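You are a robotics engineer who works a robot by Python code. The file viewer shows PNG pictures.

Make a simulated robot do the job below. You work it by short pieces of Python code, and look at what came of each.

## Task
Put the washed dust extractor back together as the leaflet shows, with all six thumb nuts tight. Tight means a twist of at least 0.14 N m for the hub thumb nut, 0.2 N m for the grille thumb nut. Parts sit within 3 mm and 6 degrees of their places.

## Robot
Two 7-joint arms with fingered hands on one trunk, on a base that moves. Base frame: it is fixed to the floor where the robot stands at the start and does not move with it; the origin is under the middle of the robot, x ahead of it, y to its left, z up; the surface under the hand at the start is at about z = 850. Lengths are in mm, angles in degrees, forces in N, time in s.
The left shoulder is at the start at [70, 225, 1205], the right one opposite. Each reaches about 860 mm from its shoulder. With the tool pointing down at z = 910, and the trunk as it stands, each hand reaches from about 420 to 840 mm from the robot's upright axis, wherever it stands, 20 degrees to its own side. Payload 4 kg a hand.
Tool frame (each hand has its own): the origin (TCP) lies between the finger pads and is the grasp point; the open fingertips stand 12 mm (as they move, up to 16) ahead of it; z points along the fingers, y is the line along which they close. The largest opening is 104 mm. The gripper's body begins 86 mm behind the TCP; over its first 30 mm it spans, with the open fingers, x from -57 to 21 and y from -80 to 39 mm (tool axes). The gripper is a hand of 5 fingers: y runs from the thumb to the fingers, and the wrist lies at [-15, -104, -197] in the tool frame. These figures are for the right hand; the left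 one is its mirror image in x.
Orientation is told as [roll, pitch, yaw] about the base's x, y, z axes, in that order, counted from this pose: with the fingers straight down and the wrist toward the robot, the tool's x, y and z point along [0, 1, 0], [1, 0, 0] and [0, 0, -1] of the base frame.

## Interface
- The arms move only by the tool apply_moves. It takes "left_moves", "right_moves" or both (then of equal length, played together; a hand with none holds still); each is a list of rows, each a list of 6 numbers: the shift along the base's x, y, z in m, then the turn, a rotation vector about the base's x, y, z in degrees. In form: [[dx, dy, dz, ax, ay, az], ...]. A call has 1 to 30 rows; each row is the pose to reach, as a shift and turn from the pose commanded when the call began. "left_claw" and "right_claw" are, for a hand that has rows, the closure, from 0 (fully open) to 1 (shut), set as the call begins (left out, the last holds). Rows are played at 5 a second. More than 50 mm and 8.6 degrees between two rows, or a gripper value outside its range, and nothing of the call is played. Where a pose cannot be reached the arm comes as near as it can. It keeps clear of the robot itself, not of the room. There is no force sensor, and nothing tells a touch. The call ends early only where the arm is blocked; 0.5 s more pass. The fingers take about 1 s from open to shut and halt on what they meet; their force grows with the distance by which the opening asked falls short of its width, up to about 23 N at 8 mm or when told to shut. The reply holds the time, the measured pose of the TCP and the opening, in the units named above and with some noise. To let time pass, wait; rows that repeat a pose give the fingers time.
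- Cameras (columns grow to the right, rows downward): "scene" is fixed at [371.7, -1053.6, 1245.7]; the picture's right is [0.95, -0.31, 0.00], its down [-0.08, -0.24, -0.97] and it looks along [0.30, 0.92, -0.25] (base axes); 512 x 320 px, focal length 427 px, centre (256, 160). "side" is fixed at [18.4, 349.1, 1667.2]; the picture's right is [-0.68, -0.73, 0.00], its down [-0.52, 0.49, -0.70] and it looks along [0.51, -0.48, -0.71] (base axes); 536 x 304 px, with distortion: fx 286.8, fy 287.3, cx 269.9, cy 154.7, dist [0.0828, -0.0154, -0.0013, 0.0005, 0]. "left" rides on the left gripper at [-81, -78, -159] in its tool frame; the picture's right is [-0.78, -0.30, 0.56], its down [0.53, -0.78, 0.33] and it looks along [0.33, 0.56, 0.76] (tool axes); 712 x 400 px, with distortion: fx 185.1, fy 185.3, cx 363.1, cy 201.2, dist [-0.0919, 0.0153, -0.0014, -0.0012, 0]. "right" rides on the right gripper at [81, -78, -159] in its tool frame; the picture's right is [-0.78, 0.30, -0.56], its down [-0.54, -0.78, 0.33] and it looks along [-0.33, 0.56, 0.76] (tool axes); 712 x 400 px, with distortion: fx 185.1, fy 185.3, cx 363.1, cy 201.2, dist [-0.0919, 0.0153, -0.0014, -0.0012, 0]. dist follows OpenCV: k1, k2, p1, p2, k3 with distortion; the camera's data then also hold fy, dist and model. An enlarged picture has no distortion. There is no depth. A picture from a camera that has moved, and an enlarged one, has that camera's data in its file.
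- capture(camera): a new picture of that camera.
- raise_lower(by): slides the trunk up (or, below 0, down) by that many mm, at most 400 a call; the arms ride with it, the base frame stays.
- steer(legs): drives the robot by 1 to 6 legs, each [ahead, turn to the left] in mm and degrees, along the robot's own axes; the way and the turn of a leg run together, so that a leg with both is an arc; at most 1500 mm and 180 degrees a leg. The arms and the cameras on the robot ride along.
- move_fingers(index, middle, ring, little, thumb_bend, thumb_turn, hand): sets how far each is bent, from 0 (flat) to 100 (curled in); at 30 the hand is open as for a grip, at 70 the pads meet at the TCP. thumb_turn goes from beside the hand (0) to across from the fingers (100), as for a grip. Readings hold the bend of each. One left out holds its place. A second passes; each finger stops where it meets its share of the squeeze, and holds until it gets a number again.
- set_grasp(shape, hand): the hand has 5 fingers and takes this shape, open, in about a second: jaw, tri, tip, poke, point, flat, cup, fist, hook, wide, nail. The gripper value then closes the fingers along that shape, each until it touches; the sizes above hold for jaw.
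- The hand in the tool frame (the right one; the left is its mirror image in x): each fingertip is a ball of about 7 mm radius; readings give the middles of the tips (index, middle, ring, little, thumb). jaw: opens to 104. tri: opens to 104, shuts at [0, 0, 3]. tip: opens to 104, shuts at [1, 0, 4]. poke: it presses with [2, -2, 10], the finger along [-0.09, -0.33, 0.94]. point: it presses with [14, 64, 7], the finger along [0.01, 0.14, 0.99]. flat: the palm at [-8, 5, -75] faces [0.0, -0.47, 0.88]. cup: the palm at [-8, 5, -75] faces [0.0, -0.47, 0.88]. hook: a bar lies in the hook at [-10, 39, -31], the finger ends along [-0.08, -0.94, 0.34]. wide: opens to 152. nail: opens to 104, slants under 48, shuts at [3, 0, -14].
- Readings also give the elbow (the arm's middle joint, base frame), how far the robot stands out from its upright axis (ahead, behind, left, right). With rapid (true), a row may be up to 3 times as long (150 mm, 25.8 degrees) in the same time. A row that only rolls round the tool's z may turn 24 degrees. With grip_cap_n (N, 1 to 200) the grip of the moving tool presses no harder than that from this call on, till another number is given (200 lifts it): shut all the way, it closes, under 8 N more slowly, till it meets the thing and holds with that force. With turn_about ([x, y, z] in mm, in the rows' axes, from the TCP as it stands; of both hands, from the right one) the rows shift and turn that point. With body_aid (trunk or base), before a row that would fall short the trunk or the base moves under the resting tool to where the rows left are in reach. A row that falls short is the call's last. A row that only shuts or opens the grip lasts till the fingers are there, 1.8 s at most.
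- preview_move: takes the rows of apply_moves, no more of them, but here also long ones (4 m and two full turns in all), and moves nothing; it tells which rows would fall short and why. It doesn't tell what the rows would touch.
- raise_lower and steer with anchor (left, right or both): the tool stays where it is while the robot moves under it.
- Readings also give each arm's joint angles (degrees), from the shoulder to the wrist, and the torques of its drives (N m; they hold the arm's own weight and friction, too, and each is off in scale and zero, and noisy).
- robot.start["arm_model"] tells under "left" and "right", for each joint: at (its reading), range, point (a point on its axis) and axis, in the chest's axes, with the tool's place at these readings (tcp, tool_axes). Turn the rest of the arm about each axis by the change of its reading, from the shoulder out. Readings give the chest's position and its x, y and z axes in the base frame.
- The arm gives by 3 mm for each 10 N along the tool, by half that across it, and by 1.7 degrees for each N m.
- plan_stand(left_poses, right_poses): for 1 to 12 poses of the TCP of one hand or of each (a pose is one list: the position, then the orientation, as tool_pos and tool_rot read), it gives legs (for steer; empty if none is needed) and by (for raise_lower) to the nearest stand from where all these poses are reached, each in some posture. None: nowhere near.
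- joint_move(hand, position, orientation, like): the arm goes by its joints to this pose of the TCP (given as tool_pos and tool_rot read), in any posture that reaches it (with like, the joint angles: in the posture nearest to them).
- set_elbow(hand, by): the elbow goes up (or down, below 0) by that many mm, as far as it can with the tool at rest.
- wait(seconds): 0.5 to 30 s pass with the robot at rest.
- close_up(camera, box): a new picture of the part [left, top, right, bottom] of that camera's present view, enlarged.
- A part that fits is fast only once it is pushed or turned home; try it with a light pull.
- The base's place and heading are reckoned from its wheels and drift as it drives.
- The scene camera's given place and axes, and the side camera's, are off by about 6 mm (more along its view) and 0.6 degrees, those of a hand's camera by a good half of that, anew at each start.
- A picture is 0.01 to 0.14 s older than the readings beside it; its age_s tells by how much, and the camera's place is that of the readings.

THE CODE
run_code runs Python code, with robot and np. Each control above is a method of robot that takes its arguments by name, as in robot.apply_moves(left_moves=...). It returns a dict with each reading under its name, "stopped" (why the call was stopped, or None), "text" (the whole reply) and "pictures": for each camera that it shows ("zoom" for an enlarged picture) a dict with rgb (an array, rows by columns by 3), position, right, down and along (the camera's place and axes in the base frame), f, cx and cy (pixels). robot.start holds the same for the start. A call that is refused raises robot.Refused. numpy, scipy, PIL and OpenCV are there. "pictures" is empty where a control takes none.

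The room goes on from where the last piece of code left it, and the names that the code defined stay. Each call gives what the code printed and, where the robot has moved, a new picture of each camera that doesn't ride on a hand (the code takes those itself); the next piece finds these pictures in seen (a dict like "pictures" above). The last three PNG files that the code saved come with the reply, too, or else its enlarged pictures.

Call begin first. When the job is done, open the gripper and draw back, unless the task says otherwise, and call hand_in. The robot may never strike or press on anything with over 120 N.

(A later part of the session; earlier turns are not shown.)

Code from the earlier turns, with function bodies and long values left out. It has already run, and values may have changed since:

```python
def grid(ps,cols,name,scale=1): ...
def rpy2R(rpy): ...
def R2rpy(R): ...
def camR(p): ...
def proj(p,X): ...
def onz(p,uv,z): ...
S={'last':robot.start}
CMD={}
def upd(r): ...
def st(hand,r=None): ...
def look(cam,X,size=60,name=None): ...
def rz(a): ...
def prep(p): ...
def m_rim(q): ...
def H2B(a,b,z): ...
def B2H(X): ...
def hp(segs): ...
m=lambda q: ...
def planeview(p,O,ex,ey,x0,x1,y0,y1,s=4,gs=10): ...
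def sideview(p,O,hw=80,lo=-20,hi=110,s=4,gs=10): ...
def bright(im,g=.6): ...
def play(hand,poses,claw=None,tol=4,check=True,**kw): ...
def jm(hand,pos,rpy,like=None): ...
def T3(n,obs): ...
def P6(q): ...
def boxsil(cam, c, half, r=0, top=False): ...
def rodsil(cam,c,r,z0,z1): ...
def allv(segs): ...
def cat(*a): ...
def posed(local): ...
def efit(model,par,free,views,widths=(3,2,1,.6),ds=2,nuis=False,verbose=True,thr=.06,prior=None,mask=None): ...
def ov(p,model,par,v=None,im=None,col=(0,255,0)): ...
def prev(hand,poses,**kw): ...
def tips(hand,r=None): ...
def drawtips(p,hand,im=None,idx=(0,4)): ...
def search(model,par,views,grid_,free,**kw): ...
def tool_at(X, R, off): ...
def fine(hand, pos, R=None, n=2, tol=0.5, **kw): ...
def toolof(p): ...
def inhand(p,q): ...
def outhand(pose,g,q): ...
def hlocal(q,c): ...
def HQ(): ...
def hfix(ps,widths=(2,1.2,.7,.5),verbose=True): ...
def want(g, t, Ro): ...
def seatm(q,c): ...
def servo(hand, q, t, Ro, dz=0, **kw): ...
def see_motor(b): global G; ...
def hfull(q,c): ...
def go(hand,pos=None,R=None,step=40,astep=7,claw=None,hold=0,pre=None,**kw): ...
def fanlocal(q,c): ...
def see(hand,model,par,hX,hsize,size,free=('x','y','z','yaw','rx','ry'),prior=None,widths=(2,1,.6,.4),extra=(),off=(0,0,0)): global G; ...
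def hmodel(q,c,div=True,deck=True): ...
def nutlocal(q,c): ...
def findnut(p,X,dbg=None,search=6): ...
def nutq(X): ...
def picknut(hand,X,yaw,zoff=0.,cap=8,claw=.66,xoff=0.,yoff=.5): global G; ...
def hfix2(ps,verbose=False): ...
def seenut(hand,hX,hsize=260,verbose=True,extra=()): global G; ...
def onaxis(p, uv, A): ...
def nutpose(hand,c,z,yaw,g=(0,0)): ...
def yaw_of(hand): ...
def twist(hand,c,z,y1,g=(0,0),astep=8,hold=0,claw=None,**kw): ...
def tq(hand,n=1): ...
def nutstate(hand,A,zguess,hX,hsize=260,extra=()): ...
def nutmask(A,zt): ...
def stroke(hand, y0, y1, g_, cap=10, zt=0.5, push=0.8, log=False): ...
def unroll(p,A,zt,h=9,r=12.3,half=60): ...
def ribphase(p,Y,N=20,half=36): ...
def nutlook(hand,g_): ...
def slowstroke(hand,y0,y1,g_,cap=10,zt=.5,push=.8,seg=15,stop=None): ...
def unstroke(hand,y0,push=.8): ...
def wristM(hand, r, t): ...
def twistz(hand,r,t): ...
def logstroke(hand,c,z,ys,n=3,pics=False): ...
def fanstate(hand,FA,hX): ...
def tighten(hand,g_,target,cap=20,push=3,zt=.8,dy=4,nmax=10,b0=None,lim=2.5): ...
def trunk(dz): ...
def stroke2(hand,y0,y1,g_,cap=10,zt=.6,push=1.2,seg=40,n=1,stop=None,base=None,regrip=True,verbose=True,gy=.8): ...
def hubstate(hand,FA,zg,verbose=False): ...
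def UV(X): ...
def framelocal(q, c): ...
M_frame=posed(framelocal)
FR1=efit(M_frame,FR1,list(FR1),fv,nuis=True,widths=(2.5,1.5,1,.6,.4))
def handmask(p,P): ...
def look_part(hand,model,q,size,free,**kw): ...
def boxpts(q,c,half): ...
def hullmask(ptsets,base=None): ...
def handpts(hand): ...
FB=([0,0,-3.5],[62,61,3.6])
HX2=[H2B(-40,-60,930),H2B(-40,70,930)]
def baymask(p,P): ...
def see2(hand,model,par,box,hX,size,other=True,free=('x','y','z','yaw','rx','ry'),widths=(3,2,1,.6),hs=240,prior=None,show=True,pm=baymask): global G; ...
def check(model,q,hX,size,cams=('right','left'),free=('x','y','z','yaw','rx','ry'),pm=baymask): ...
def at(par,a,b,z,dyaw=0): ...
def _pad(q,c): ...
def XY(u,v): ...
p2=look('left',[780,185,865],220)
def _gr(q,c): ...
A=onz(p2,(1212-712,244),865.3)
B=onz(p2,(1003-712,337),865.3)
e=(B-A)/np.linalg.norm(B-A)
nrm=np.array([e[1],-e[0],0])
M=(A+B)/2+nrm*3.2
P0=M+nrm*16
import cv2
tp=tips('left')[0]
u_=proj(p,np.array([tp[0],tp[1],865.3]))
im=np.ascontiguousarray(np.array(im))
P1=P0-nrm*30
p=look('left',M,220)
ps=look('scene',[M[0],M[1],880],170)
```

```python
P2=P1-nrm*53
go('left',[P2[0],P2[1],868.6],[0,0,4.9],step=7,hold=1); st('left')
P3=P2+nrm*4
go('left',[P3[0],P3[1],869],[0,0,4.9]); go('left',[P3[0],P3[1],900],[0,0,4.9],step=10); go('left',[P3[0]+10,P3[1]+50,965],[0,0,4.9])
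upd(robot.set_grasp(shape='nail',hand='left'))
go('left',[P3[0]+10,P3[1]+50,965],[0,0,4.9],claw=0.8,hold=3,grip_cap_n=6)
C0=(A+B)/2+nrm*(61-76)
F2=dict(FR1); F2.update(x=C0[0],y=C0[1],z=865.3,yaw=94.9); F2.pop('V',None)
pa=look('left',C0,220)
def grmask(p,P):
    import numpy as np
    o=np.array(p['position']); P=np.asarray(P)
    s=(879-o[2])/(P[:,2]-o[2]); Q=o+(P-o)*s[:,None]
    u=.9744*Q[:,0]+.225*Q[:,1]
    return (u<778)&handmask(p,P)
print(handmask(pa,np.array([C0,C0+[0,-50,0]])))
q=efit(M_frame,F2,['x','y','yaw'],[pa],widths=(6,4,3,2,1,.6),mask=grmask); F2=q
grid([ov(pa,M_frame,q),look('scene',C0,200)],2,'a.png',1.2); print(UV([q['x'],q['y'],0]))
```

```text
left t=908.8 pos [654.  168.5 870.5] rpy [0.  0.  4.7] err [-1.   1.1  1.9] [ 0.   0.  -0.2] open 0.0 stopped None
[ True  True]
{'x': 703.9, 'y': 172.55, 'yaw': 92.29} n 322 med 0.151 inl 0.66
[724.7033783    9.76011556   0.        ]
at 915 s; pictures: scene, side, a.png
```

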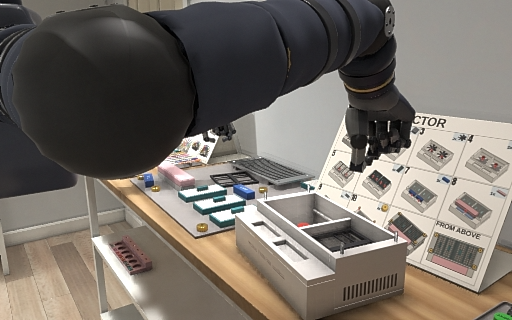

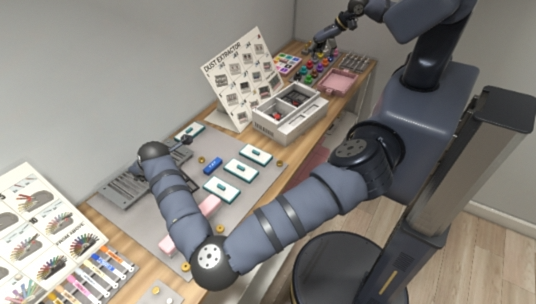

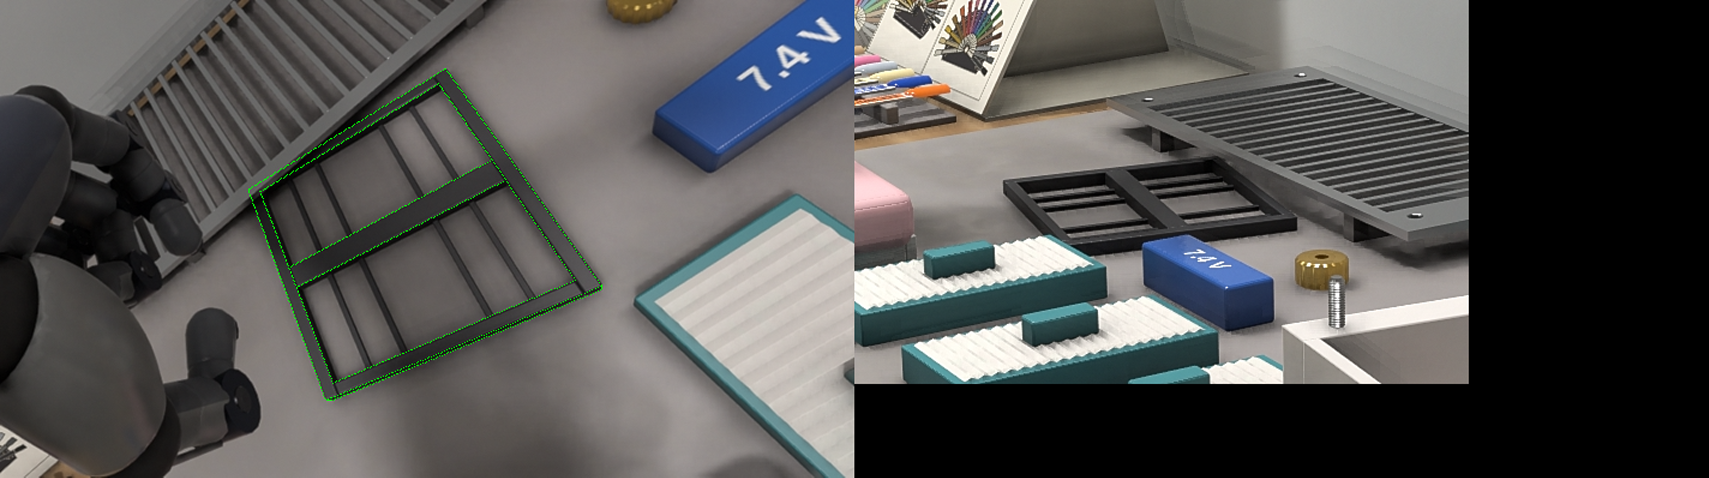

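```python
Rf=rpy2R([0,0,F2['yaw']-90])
Cc=np.array([F2['x'],F2['y'],0])
T=Cc-Rf@np.array([-2.8,-1.0,0])
go('left',[T[0],T[1],885],Rf,claw=0.8); go('left',[T[0],T[1],866],Rf,step=8,hold=2); st('left')
tp=tips('left'); print(np.round(tp[[0,4]],1), np.round((tp[0]+tp[4])/2-Cc,1))
p=look('left',[Cc[0],Cc[1],865],200)
q=efit(M_frame,F2,['x','y','yaw'],[p],widths=(3,2,1,.6),mask=grmask)
grid([ov(p,M_frame,q),look('scene',[Cc[0],Cc[1],880],160)],2,'a.png',1.2)
```

```text
left t=917.4 pos [703.9 174.9 867.7] rpy [-0.1  0.3  2.3] err [-0.9 -0.5  1.7] [-0.1  0.3  0. ] open 21.2 stopped None
[[720.8 172.5 881.4]
 [686.5 171.6 882.7]] [ -0.3  -0.5 882.1]
{'x': 702.63, 'y': 172.14, 'yaw': 92.42} n 262 med 0.157 inl 0.6
at 917 s; pictures: scene, side, a.png
```

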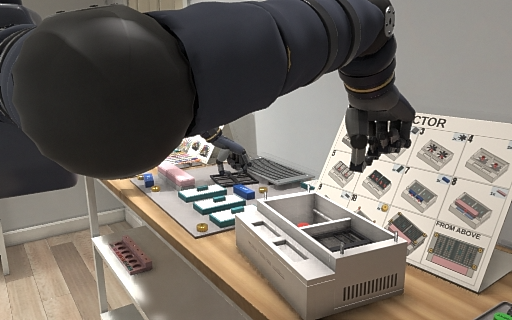

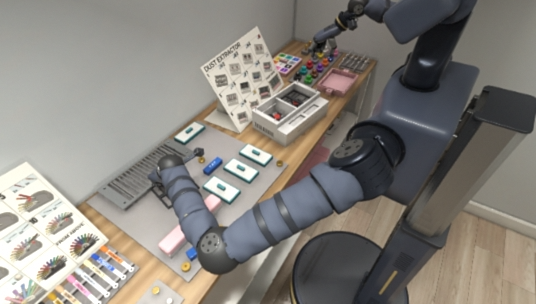

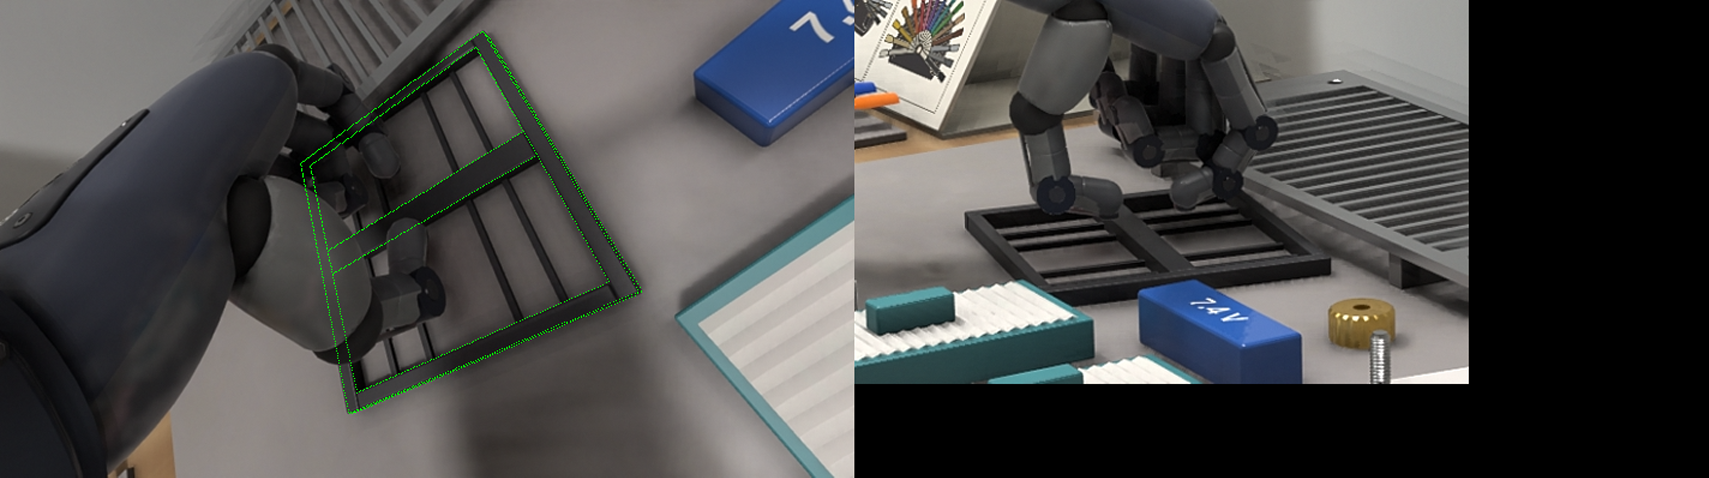

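```python
T2=T+np.array([-0.7,0,0])
for z in (857,852,850,848.8):
    go('left',[T2[0],T2[1],z],Rf,step=5,hold=1); st('left')
go('left',[T2[0],T2[1],848.8],Rf,claw=1.0,hold=5,grip_cap_n=6); st('left')
go('left',[T2[0],T2[1],852],Rf,step=2,hold=1); st('left')
p=look('left',[Cc[0],Cc[1],865],200)
q=efit(M_frame,dict(F2,z=867,rx=0,ry=0),['x','y','z','yaw','rx','ry'],[p],widths=(3,2,1,.6),mask=grmask)
grid([ov(p,M_frame,q),look('scene',[Cc[0],Cc[1],880],160)],2,'a.png',1.2)
```

```text
left t=918.1 pos [703.7 175.7 859. ] rpy [-0.1  0.3  2.3] err [-0.4  0.3  2. ] [-0.1  0.3  0. ] open 21.2 stopped None
left t=918.7 pos [703.3 175.9 853.6] rpy [-0.2  0.1  2.3] err [-0.8  0.5  1.6] [-0.2  0.1  0. ] open 21.2 stopped None
left t=919.2 pos [703.5 175.4 851.9] rpy [-0.2  0.1  2.3] err [-0.6  0.   1.9] [-0.2  0.1  0. ] open 21.2 stopped None
left t=919.9 pos [703.1 175.9 850.8] rpy [-0.2  0.1  2.3] err [-1.   0.5  2. ] [-0.2  0.1  0. ] open 21.3 stopped None
left t=922.0 pos [704.1 176.3 851.4] rpy [-0.2  0.1  2.3] err [0.  0.9 2.6] [-0.2  0.1  0. ] open 8.0 stopped None
left t=922.7 pos [703.7 174.6 853.6] rpy [-0.2  0.2  2.3] err [-0.4 -0.8  1.6] [-0.2  0.2  0. ] open 7.9 stopped None
{'x': 702.57, 'y': 171.32, 'z': 867.76, 'yaw': 92.47, 'rx': 1.46, 'ry': 0.51} n 254 med 0.132 inl 0.63
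at 923 s; pictures: scene, side, a.png
```

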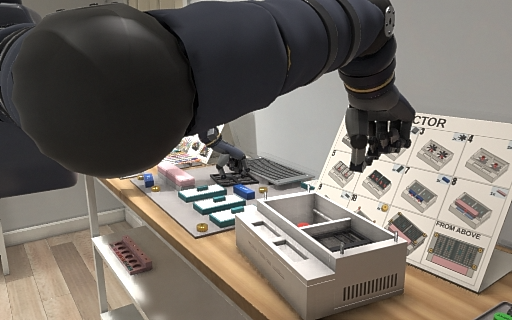

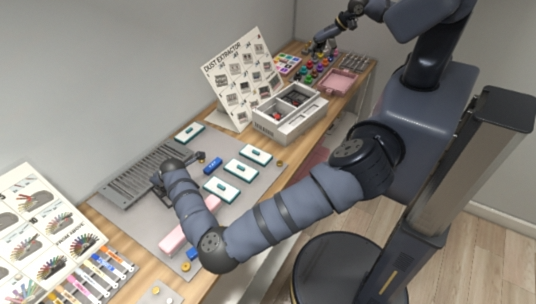

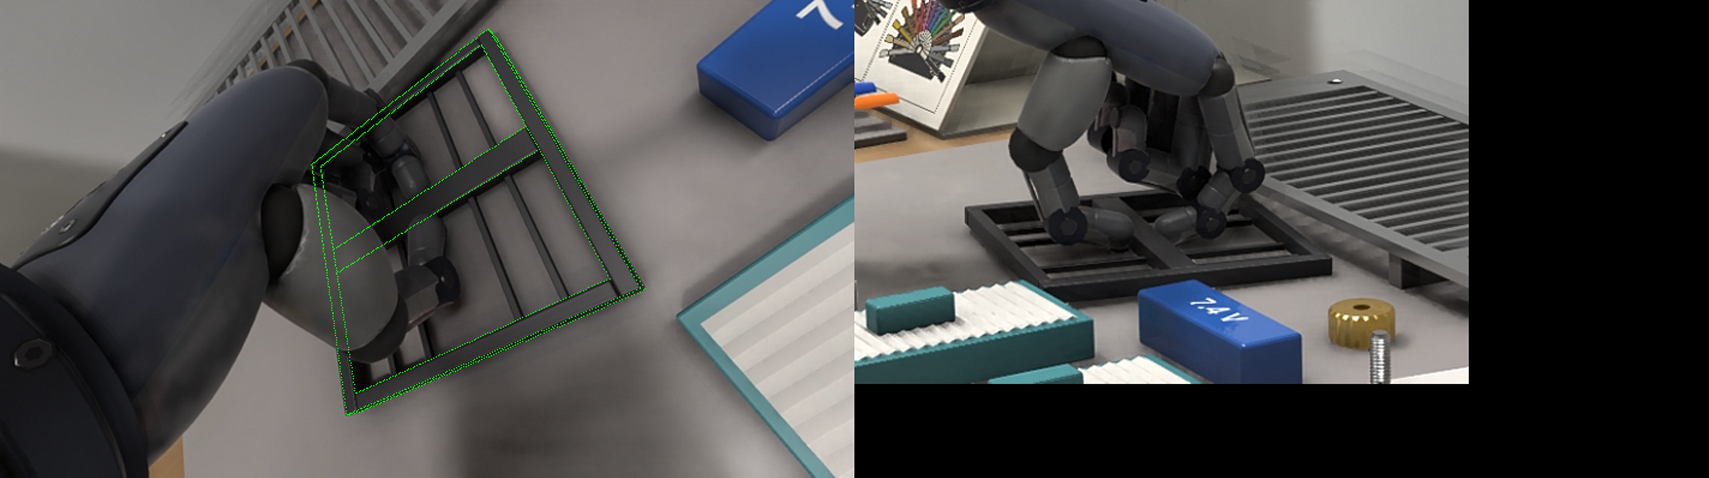

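```python
t1=XY(716,30); t2=XY(704,34)
go('left',[*t1,852],[0,0,9],step=6,astep=2); go('left',[*t2,852],[0,0,12.5],step=6,astep=2,hold=1); st('left')
p=look('left',[*t2,865],200)
q=efit(M_frame,dict(F2,x=t2[0]-1,y=t2[1]-3,yaw=102.5,z=867,rx=0,ry=0),['x','y','z','yaw','rx','ry'],[p],widths=(4,3,2,1,.6),mask=handmask)
print(UV([q['x'],q['y'],0]))
if UV([q['x'],q['y'],0])[0]<710 and abs(q['yaw']-103)<4:
    go('left',[*t2,884],[0,0,12.5],step=8); go('left',[*t2,960],[0,0,12.5],step=20,hold=1); st('left')
    p=look('left',[*t2,975],200)
    q=efit(M_frame,dict(q,z=q['z']+108),['x','y','z','yaw','rx','ry'],[p],widths=(4,3,2,1,.6),mask=handmask)
    G=inhand(p,q); print(G); F2h=q
grid([ov(p,M_frame,q),look('scene',[*t2,930],260)],2,'a.png',1.2)
```

```text
left t=924.8 pos [677.4 191.7 853.3] rpy [-0.3  0.  12.3] err [-0.9  0.2  1.3] [-0.3 -0.1 -0.2] open 7.5 stopped None
{'x': 676.97, 'y': 188.83, 'z': 866.94, 'yaw': 101.51, 'rx': 1.82, 'ry': 0.35} n 254 med 0.097 inl 0.67
[702.12878237  31.67546976   0.        ]
left t=927.3 pos [678.  191.9 960.6] rpy [-0.1  0.  12.3] err [-0.3  0.4  0.6] [-0.1 -0.  -0.2] open 7.5 stopped None
{'x': 676.76, 'y': 188.41, 'z': 974.79, 'yaw': 101.37, 'rx': 2.23, 'ry': -0.45} n 250 med 0.097 inl 0.65
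(array([ -3.15289197,  -1.03787451, -13.6183758 ]), array([[ 0.99979613,  0.01705271, -0.01081208],
       [ 0.01745536, -0.99911342,  0.03831048],
       [-0.01014919, -0.0384914 , -0.99920739]]))
at 927 s; pictures: scene, side, a.png
```

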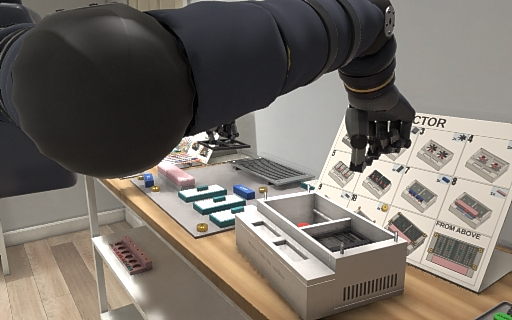

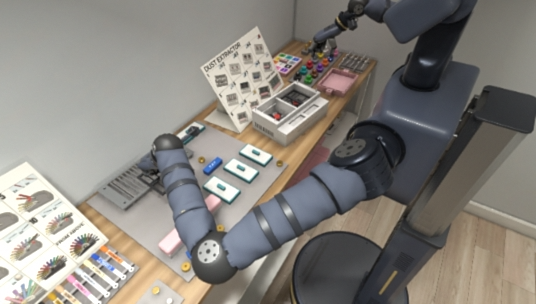

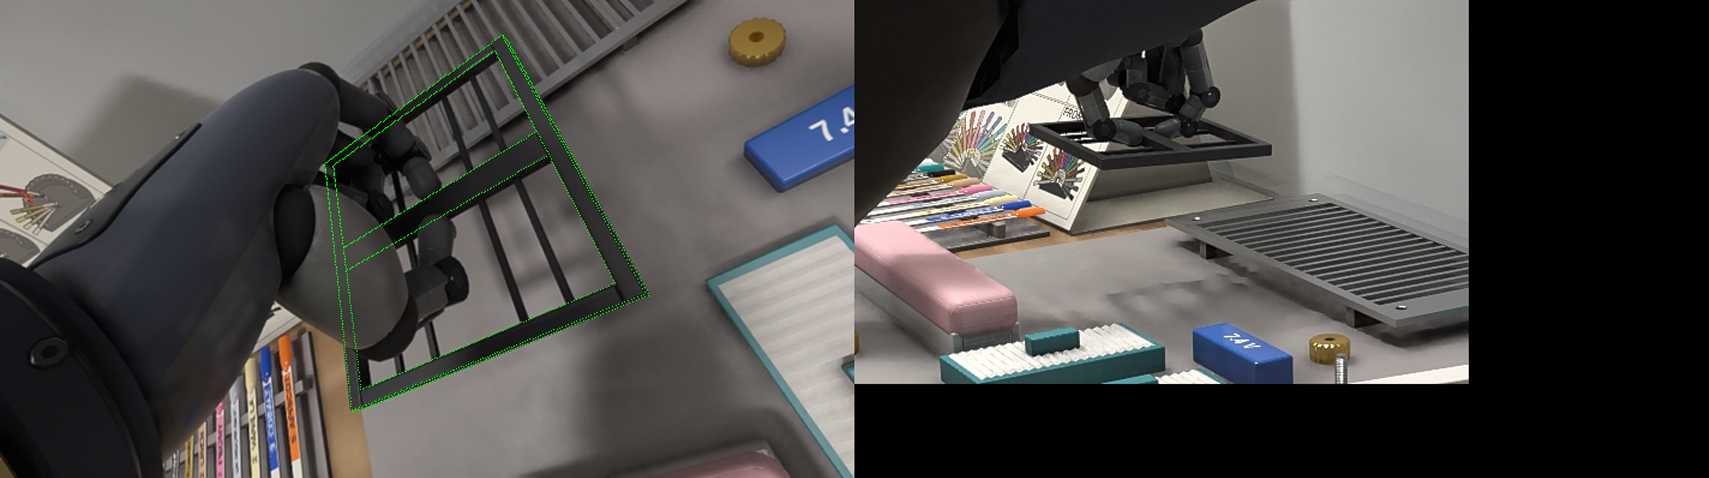

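```python
Ro=rz(HQ()['yaw'])
pos,Rw=want(G,H2B(0,66.1,990),Ro); print(pos,R2rpy(Rw))
pos2,_=want(G,H2B(0,66.1,915),Ro)
mid=np.array([680,-130,1000.]); Rm=rpy2R([0,0,-45])
prev('left',[(np.array([678,150,1000.]),rpy2R([0,0,8])),(mid,Rm),(pos,Rw),(pos2,Rw)])
go('left',[678,150,1000],[0,0,8],step=20)
go('left',mid,Rm,step=25,astep=5)
go('left',pos,Rw,step=20,astep=5,hold=1); st('left')
vs,q=see2('left',M_frame,F2h,FB,HX2,220)
```

```text
[ 717.73647119 -329.44861036  976.39809044] [ -0.6199536   -2.19556614 -83.28054537]
left every row is in reach
left fingertips at the last pose, as now bent (base frame): [[715.0, -339.0, 917.0], [727.0, -324.0, 962.0], [743.0, -320.0, 968.0], [754.0, -318.0, 973.0], [714.0, -316.0, 917.0]]
left t=934.1 pos [ 716.3 -328.1  979.9] rpy [ -0.6  -2.1 -83.5] err [-1.4  1.3  3.5] [ 0.1 -0.  -0.2] open 7.5 stopped None
Traceback (most recent call last):
  File "code130", line 8, in <module>
    go('left',pos,Rw,step=20,astep=5,hold=1); st('left')
    ~~^^^^^^^^^^^^^^^^^^^^^^^^^^^^^^^^^^^^^^
  File "code48", line 12, in go
    return play(hand,interp(a,b,step,astep)+[b]*hold,claw,**kw)
  File "code28", line 14, in play
    st(hand); raise RuntimeError('off target: '+r['text'][:300]+' ... '+r['text'][-300:])
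              ^^^^^^^^^^^^^^^^^^^^^^^^^^^^^^^^^^^^^^^^^^^^^^^^^^^^^^^^^^^^^^^^^^^^^^^^^^^
RuntimeError: off target: clock: 934.1
left_tool_pos: [716.3, -328.1, 979.9]
left_tool_rot: [-0.6, -2.1, -83.5]
left_opening: 7.5
left_shape: nail
left_bend: [75.0, 100.0, 100.0, 100.0, 50.0, 100.0]
left_fingertips: [[-3.9, 10.8, -14.3], [8.8, -1.4, -58.8], [24.3, -4.1, -66.4], [37.5, -4.8, -70.6], [-1.9, -12.9, -15.7]]
left ... n about the tool's z of: [40.0, -130.0]
trunk travel left (down, up): [-716.0, 224.0]
robot x, y, heading: [163.5, -287.4, 12.9]
stands out: [611.0, 270.0, 308.0, 618.0]
chest position: [165.7, -286.4, 1220.6]
chest axes: [[0.9751, 0.2219, -0.0001], [-0.2219, 0.9751, -0.0001], [0.0001, 0.0001, 1.0]]
at 934 s; pictures: scene, side
```

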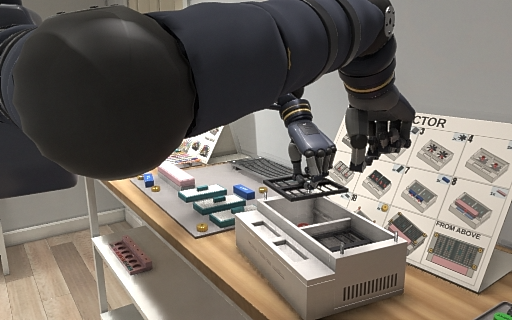

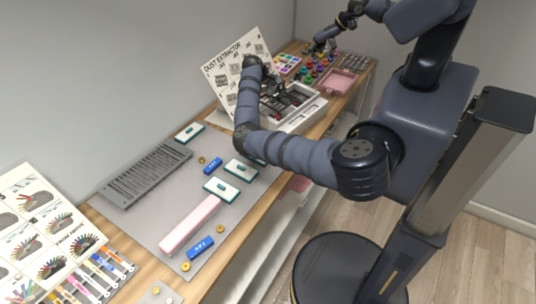

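```python
print(S['last']['text'][:1500])
vs,q=see2('left',M_frame,F2h,FB,HX2,220)
```

```text
clock: 934.1
left_tool_pos: [716.3, -328.1, 979.9]
left_tool_rot: [-0.6, -2.1, -83.5]
left_opening: 7.5
left_shape: nail
left_bend: [75.0, 100.0, 100.0, 100.0, 50.0, 100.0]
left_fingertips: [[-3.9, 10.8, -14.3], [8.8, -1.4, -58.8], [24.3, -4.1, -66.4], [37.5, -4.8, -70.6], [-1.9, -12.9, -15.7]]
left_joint angles: [70.1, -1.9, -65.7, 64.1, 85.2, -71.2, -39.2]
left_joint torques: [20.51, -3.2, 6.63, 3.18, 0.58, 0.78, 0.1]
left_elbow: [496.3, -8.8, 1113.1]
right_tool_pos: [701.4, -560.6, 1079.2]
right_tool_rot: [0.2, -0.2, 40.1]
right_opening: 21.4
right_shape: nail
right_bend: [72.0, 93.0, 95.0, 96.0, 50.0, 100.0]
right_fingertips: [[3.0, 18.5, -13.1], [-8.9, -3.6, -47.0], [-25.4, -7.1, -56.3], [-36.3, -8.6, -62.3], [2.9, -17.7, -14.9]]
right_joint angles: [90.4, 90.6, -80.1, 114.3, 96.6, -62.1, -3.6]
right_joint torques: [7.48, -0.16, 6.92, -0.61, 0.12, 0.67, 0.0]
right_elbow: [373.9, -809.9, 1223.7]
left joints allow a turn about the tool's z of: [40.0, -130.0]
trunk travel left (down, up): [-716.0, 224.0]
robot x, y, heading: [163.5, -287.4, 12.9]
stands out: [611.0, 270.0, 308.0, 618.0]
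chest position: [165.7, -286.4, 1220.6]
chest axes: [[0.9751, 0.2219, -0.0001], [-0.2219, 0.9751, -0.0001], [0.0001, 0.0001, 1.0]]
fix left [-0.9 -0.4 -1.1  0.   0.  -0. ] n588 0.47 | right [-0.8 -1.2  0.7 -0.  -0.1 -0. ] n574 0.70
  own  [ -1.52  67.02 992.48] yaw -0.39 rx -0.2 ry 0.4 n 252 inl 0.54 hand [ -3.8  -1.3 -13.8] open 7.5 cmd-true z -2.3
  both [ -1.26  66.49 991.75] yaw -0.21 rx 0.3 ry 0.3 n 483 inl 0.57
at 934 s; pictures: a.png
```

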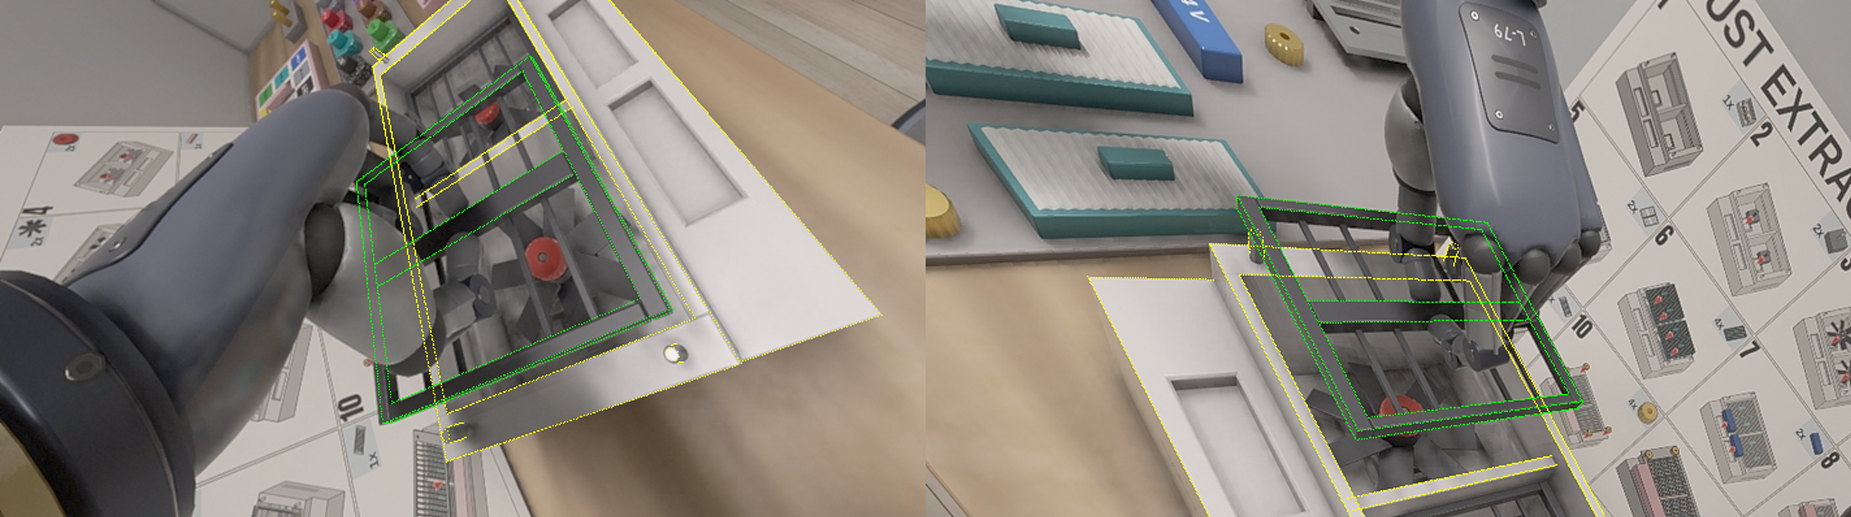

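```python
servo('left',q,H2B(0,66.1,958),Ro,step=10,hold=2,check=False); st('left')
vs,q=see2('left',M_frame,q,FB,HX2,220)
```

```text
left t=935.3 pos [ 718.8 -330.4  944.7] rpy [ -0.3  -2.4 -82.9] err [-0.3 -0.6  2. ] [ 0.2 -0.   0.2] open 7.4 stopped None
fix left [-0.9  0.4 -0.4  0.1 -0.1 -0. ] n540 0.48 | right [-0.7 -1.   0.9 -0.  -0.1 -0. ] n576 0.71
  own  [ -0.51  66.83 958.11] yaw 2.45 rx -0.7 ry -1.4 n 252 inl 0.52 hand [ -3.9  -1.5 -14.2] open 7.4 cmd-true z -1.3
  both [ -0.38  66.33 956.74] yaw 2.47 rx -0.8 ry -0.2 n 478 inl 0.45
at 935 s; pictures: scene, side, a.png
```

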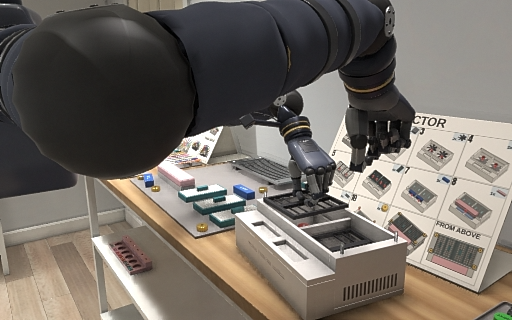

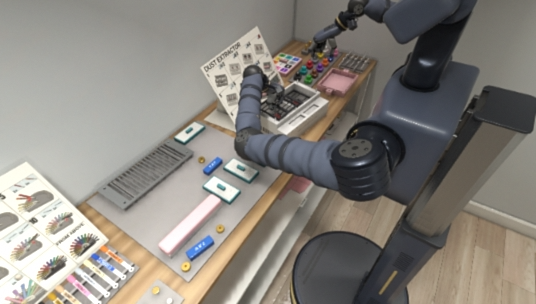

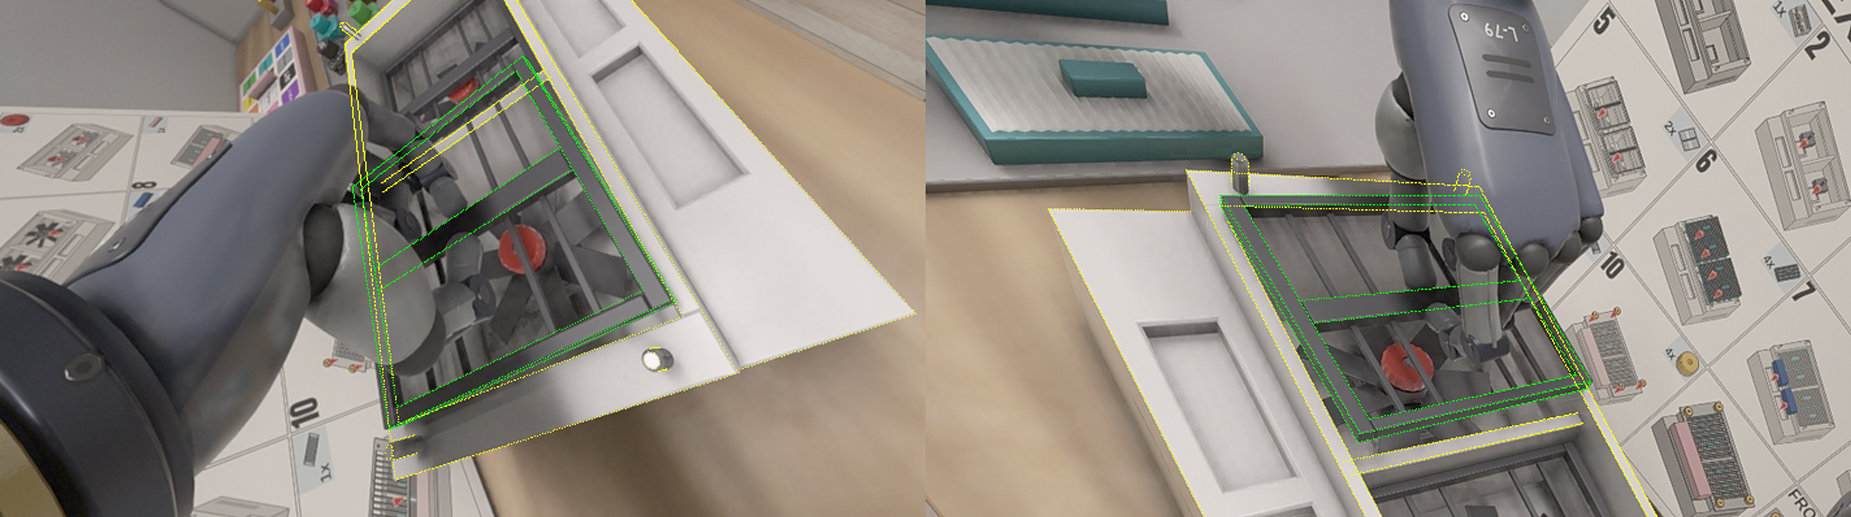

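```python
servo('left',q,H2B(0,66.1,955.5),Ro,step=3,astep=0.8,hold=2,check=False); st('left')
vs,q=see2('left',M_frame,q,FB,HX2,220)
```

```text
left t=936.6 pos [ 719.6 -330.4  942.9] rpy [ -0.6  -1.6 -85.5] err [ 0.2 -0.4  1.5] [0.1 0.1 0. ] open 7.4 stopped None
fix left [-0.6  0.6  0.   0.  -0.  -0.1] n547 0.53 | right [-0.7 -1.1  0.8 -0.  -0.1  0. ] n589 0.70
  own  [  0.61  66.69 957.24] yaw -0.28 rx 0.2 ry -0.8 n 254 inl 0.59 hand [ -4.2  -1.5 -14.3] open 7.4 cmd-true z -1.5
  both [  0.94  66.16 955.77] yaw -0.14 rx -0.0 ry 0.1 n 482 inl 0.51
at 937 s; pictures: scene, side, a.png
```

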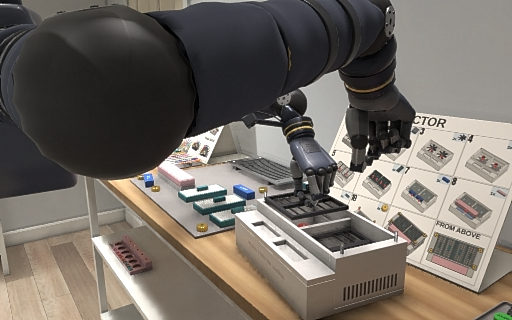

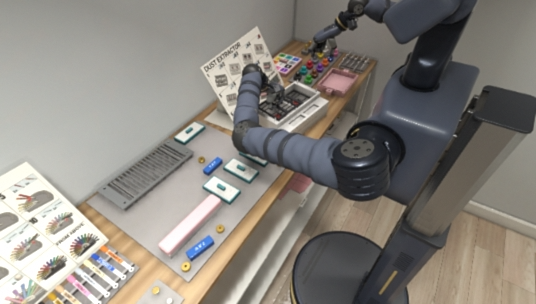

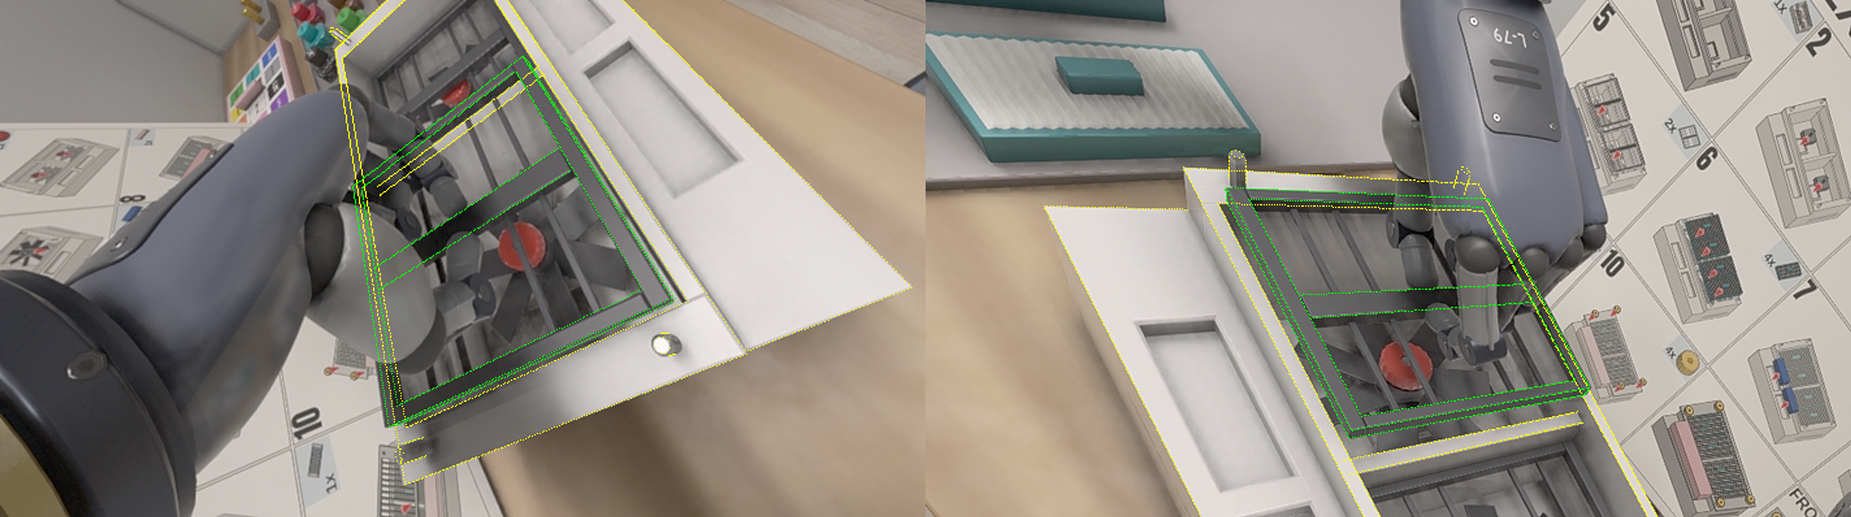

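```python
servo('left',q,H2B(0.2,65.6,944),Ro,step=3,astep=0.8,hold=2,check=False); st('left')
vs,q=see2('left',M_frame,q,FB,HX2,220)
```

```text
left t=937.9 pos [ 719.6 -331.2  930.3] rpy [ -0.6  -1.7 -85.5] err [ 0.9 -0.6  0.7] [ 0.   0.1 -0.1] open 7.4 stopped None
fix left [-0.6  0.5 -0.2  0.1  0.  -0. ] n559 0.50 | right [-0.9 -0.7  1.1 -0.1 -0.1 -0. ] n492 0.66
  own  [ -0.88  66.13 945.15] yaw -0.34 rx 0.3 ry -0.1 n 202 inl 0.51 hand [ -4.9  -1.6 -14.4] open 7.4 cmd-true z -1.1
  both [ -0.8   65.86 944.14] yaw -0.56 rx -0.2 ry 1.0 n 405 inl 0.37
at 938 s; pictures: scene, side, a.png
```

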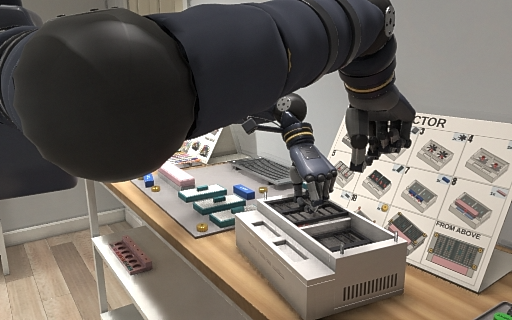

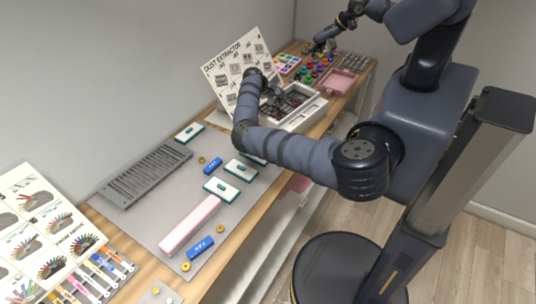

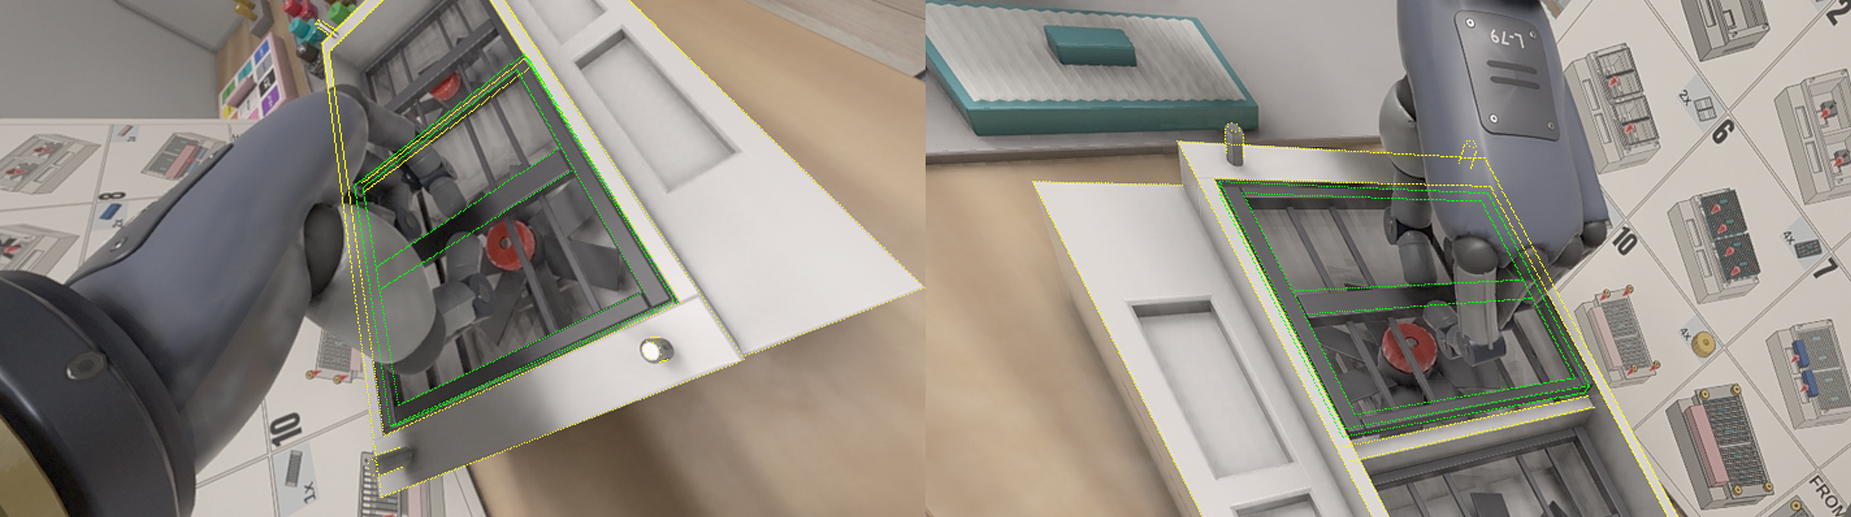

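```python
servo('left',q,H2B(-0.3,66.3,930),Ro,step=3,astep=0.8,hold=2,check=False); st('left')
vs,q=see2('left',M_frame,q,FB,HX2,220)
```

```text
left t=939.6 pos [ 719.3 -330.3  917.6] rpy [  0.7  -1.7 -85.1] err [-0.1 -0.3  2. ] [-0.1 -0.2 -0.2] open 7.5 stopped None
fix left [-0.6  0.6 -1.   0.1  0.   0. ] n730 0.56 | right [-1.1 -0.8  0.9 -0.1 -0.1 -0. ] n547 0.71
  own  [  0.16  66.73 930.03] yaw 0.53 rx 0.1 ry -3.5 n 125 inl 0.68 hand [ -4.   -1.5 -13.9] open 7.5 cmd-true z -0.7
  both [  0.52  66.44 929.37] yaw 0.03 rx 0.3 ry -2.2 n 235 inl 0.55
at 940 s; pictures: scene, side, a.png
```

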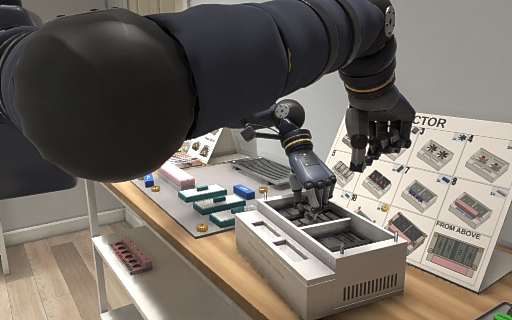

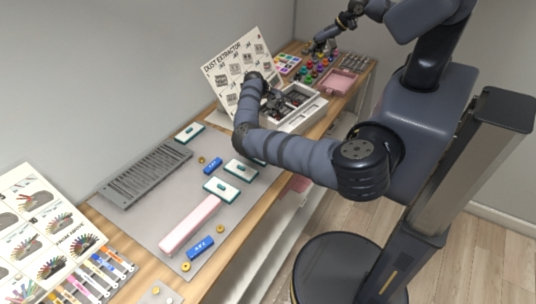

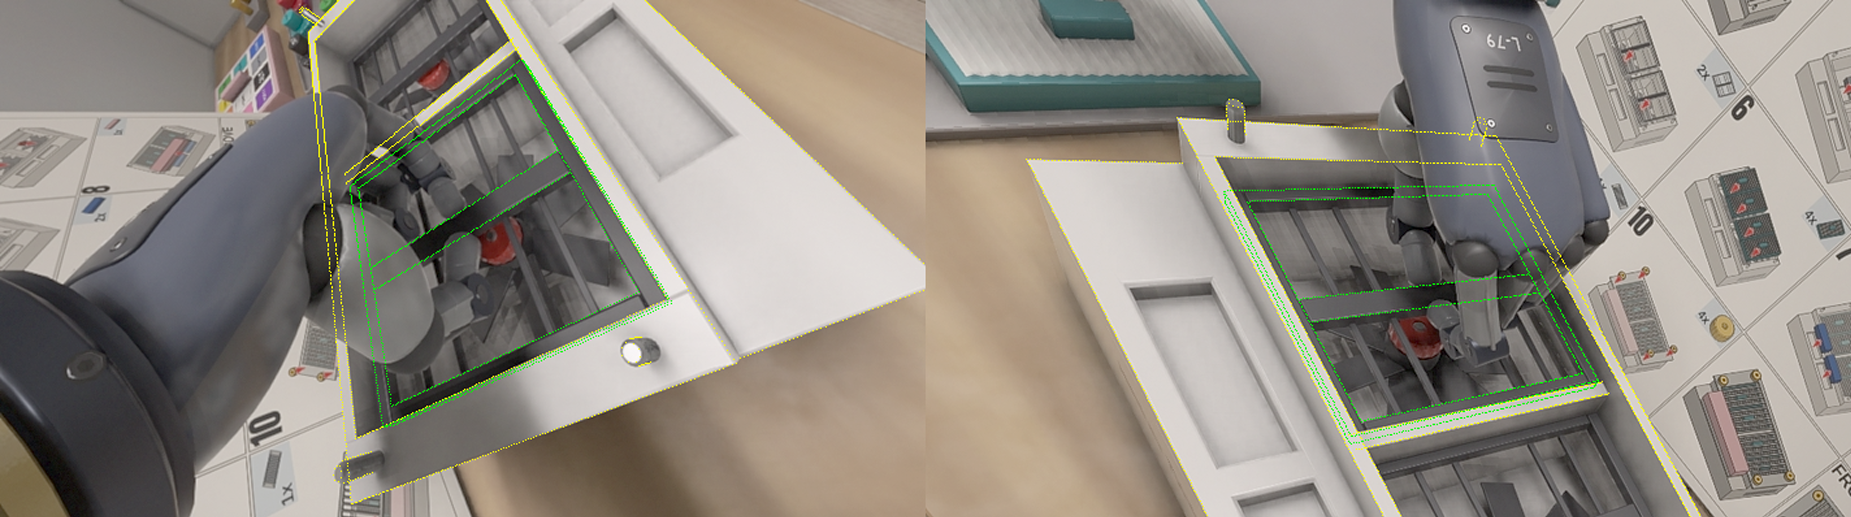

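```python
print(CMD['left'][0],R2rpy(CMD['left'][1]))
p0=CMD['left'][0].copy()
for dz in (6,10,13,15):
    go('left',p0-[0,0,dz],[0,-1.6,-85.1],step=3,astep=.5,hold=1,check=False); st('left')
vs,q=see2('left',M_frame,q,FB,HX2,220)
```

```text
[ 719.42011944 -329.97007426  915.56836248] [  0.51031594  -1.54790227 -84.87096205]
left t=940.2 pos [ 718.8 -329.7  910.9] rpy [  0.   -1.3 -85.1] err [-0.6  0.3  1.3] [0.3 0.  0. ] open 7.5 stopped None
left t=940.9 pos [ 718.5 -330.6  908.3] rpy [  0.1  -1.4 -85.2] err [-0.9 -0.6  2.7] [ 0.2 -0.1 -0.1] open 7.5 stopped None
left t=941.4 pos [ 719.3 -330.   904.9] rpy [  0.   -1.4 -85.2] err [-0.1 -0.   2.3] [ 0.2  0.  -0.1] open 7.5 stopped None
left t=942.1 pos [ 719.2 -331.4  903.1] rpy [ -0.2  -1.8 -85.1] err [-0.2 -1.4  2.5] [-0.2  0.2 -0. ] open 7.5 stopped None
fix left [-0.6  0.2 -1.7  0.1 -0.1  0. ] n756 0.48 | right [-0.8 -1.2  0.8  0.  -0.1  0. ] n656 0.69
  own  [  0.6   66.07 915.67] yaw 0.12 rx 0.1 ry -0.3 n 129 inl 0.67 hand [ -3.8  -1.6 -14. ] open 7.5 cmd-true z -1.2
  both [  0.65  65.89 915.32] yaw 0.27 rx 0.0 ry -0.6 n 171 inl 0.55
at 942 s; pictures: scene, side, a.png
```

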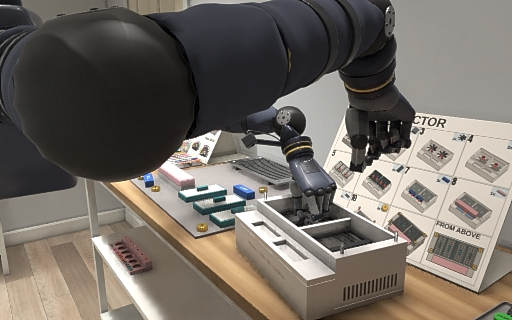

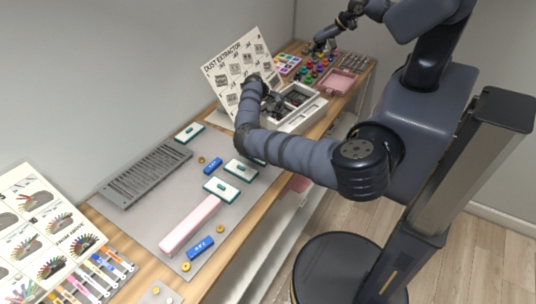

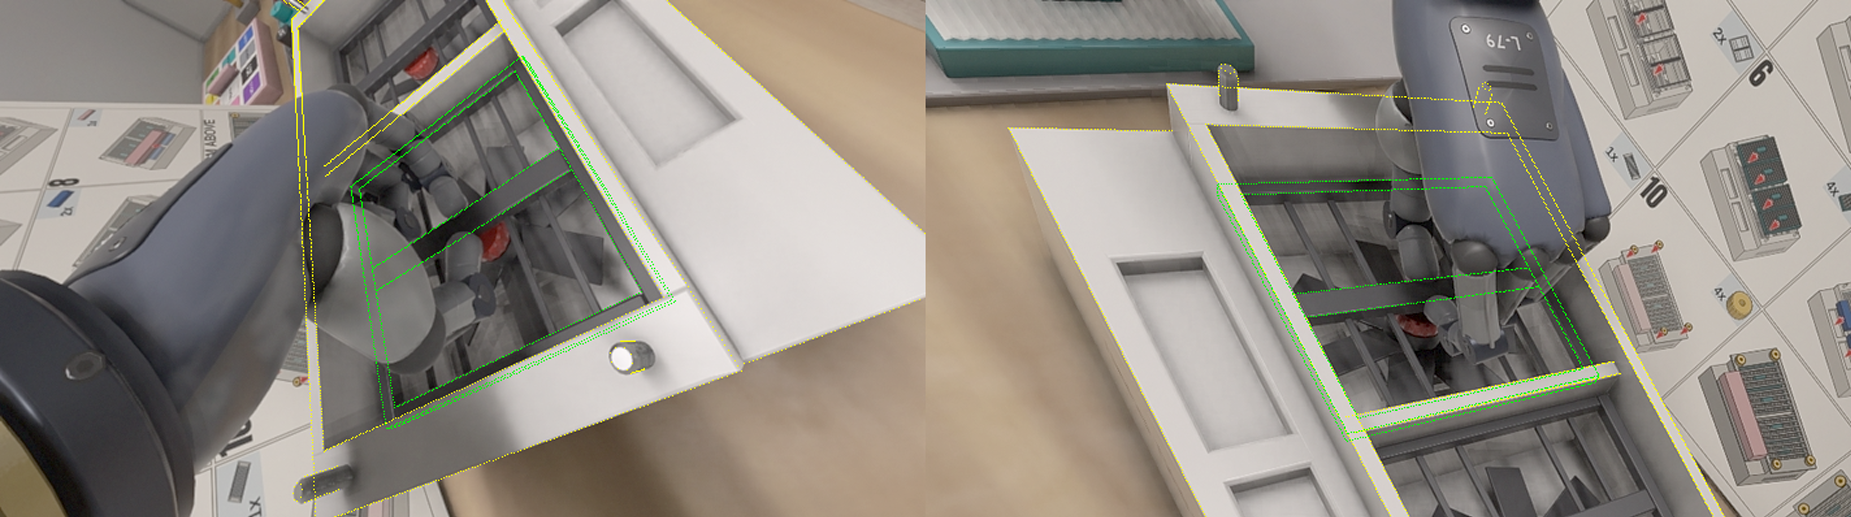

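```python
go('left',p0-[0,0,15.7],[0,-1.6,-85.1],hold=1,check=False); st('left')
go('left',p0-[0,0,15.7],[0,-1.6,-85.1],claw=0.8,hold=4,check=False); st('left')
go('left',p0+[0,0,5],[0,-1.6,-85.1],step=6,check=False); go('left',[p0[0],p0[1],1000],[0,0,-85],step=20,check=False)
go('left',[700,-200,1060],[0,0,-50],check=False,hold=1); st('left')
r1=check(M_frame,at(FR1,0,66.1,915),HX2,240)
```

```text
left t=942.7 pos [ 720.1 -331.   901.5] rpy [ -0.2  -1.8 -85.1] err [ 0.7 -1.   1.6] [-0.2  0.2 -0. ] open 7.5 stopped None
left t=944.6 pos [ 720.  -331.3  901.7] rpy [ -0.2  -1.8 -85.1] err [ 0.6 -1.3  1.8] [-0.2  0.2 -0. ] open 20.9 stopped None
left t=948.7 pos [ 700.3 -199.1 1062. ] rpy [ -0.3   0.1 -50.4] err [0.3 0.9 2. ] [-0.1  0.3 -0.4] open 21.0 stopped None
[  0.93  65.56 914.54] yaw 0.04 rx -0.1 ry -0.3 n 390 inl 0.60
at 949 s; pictures: scene, side, a.png
```

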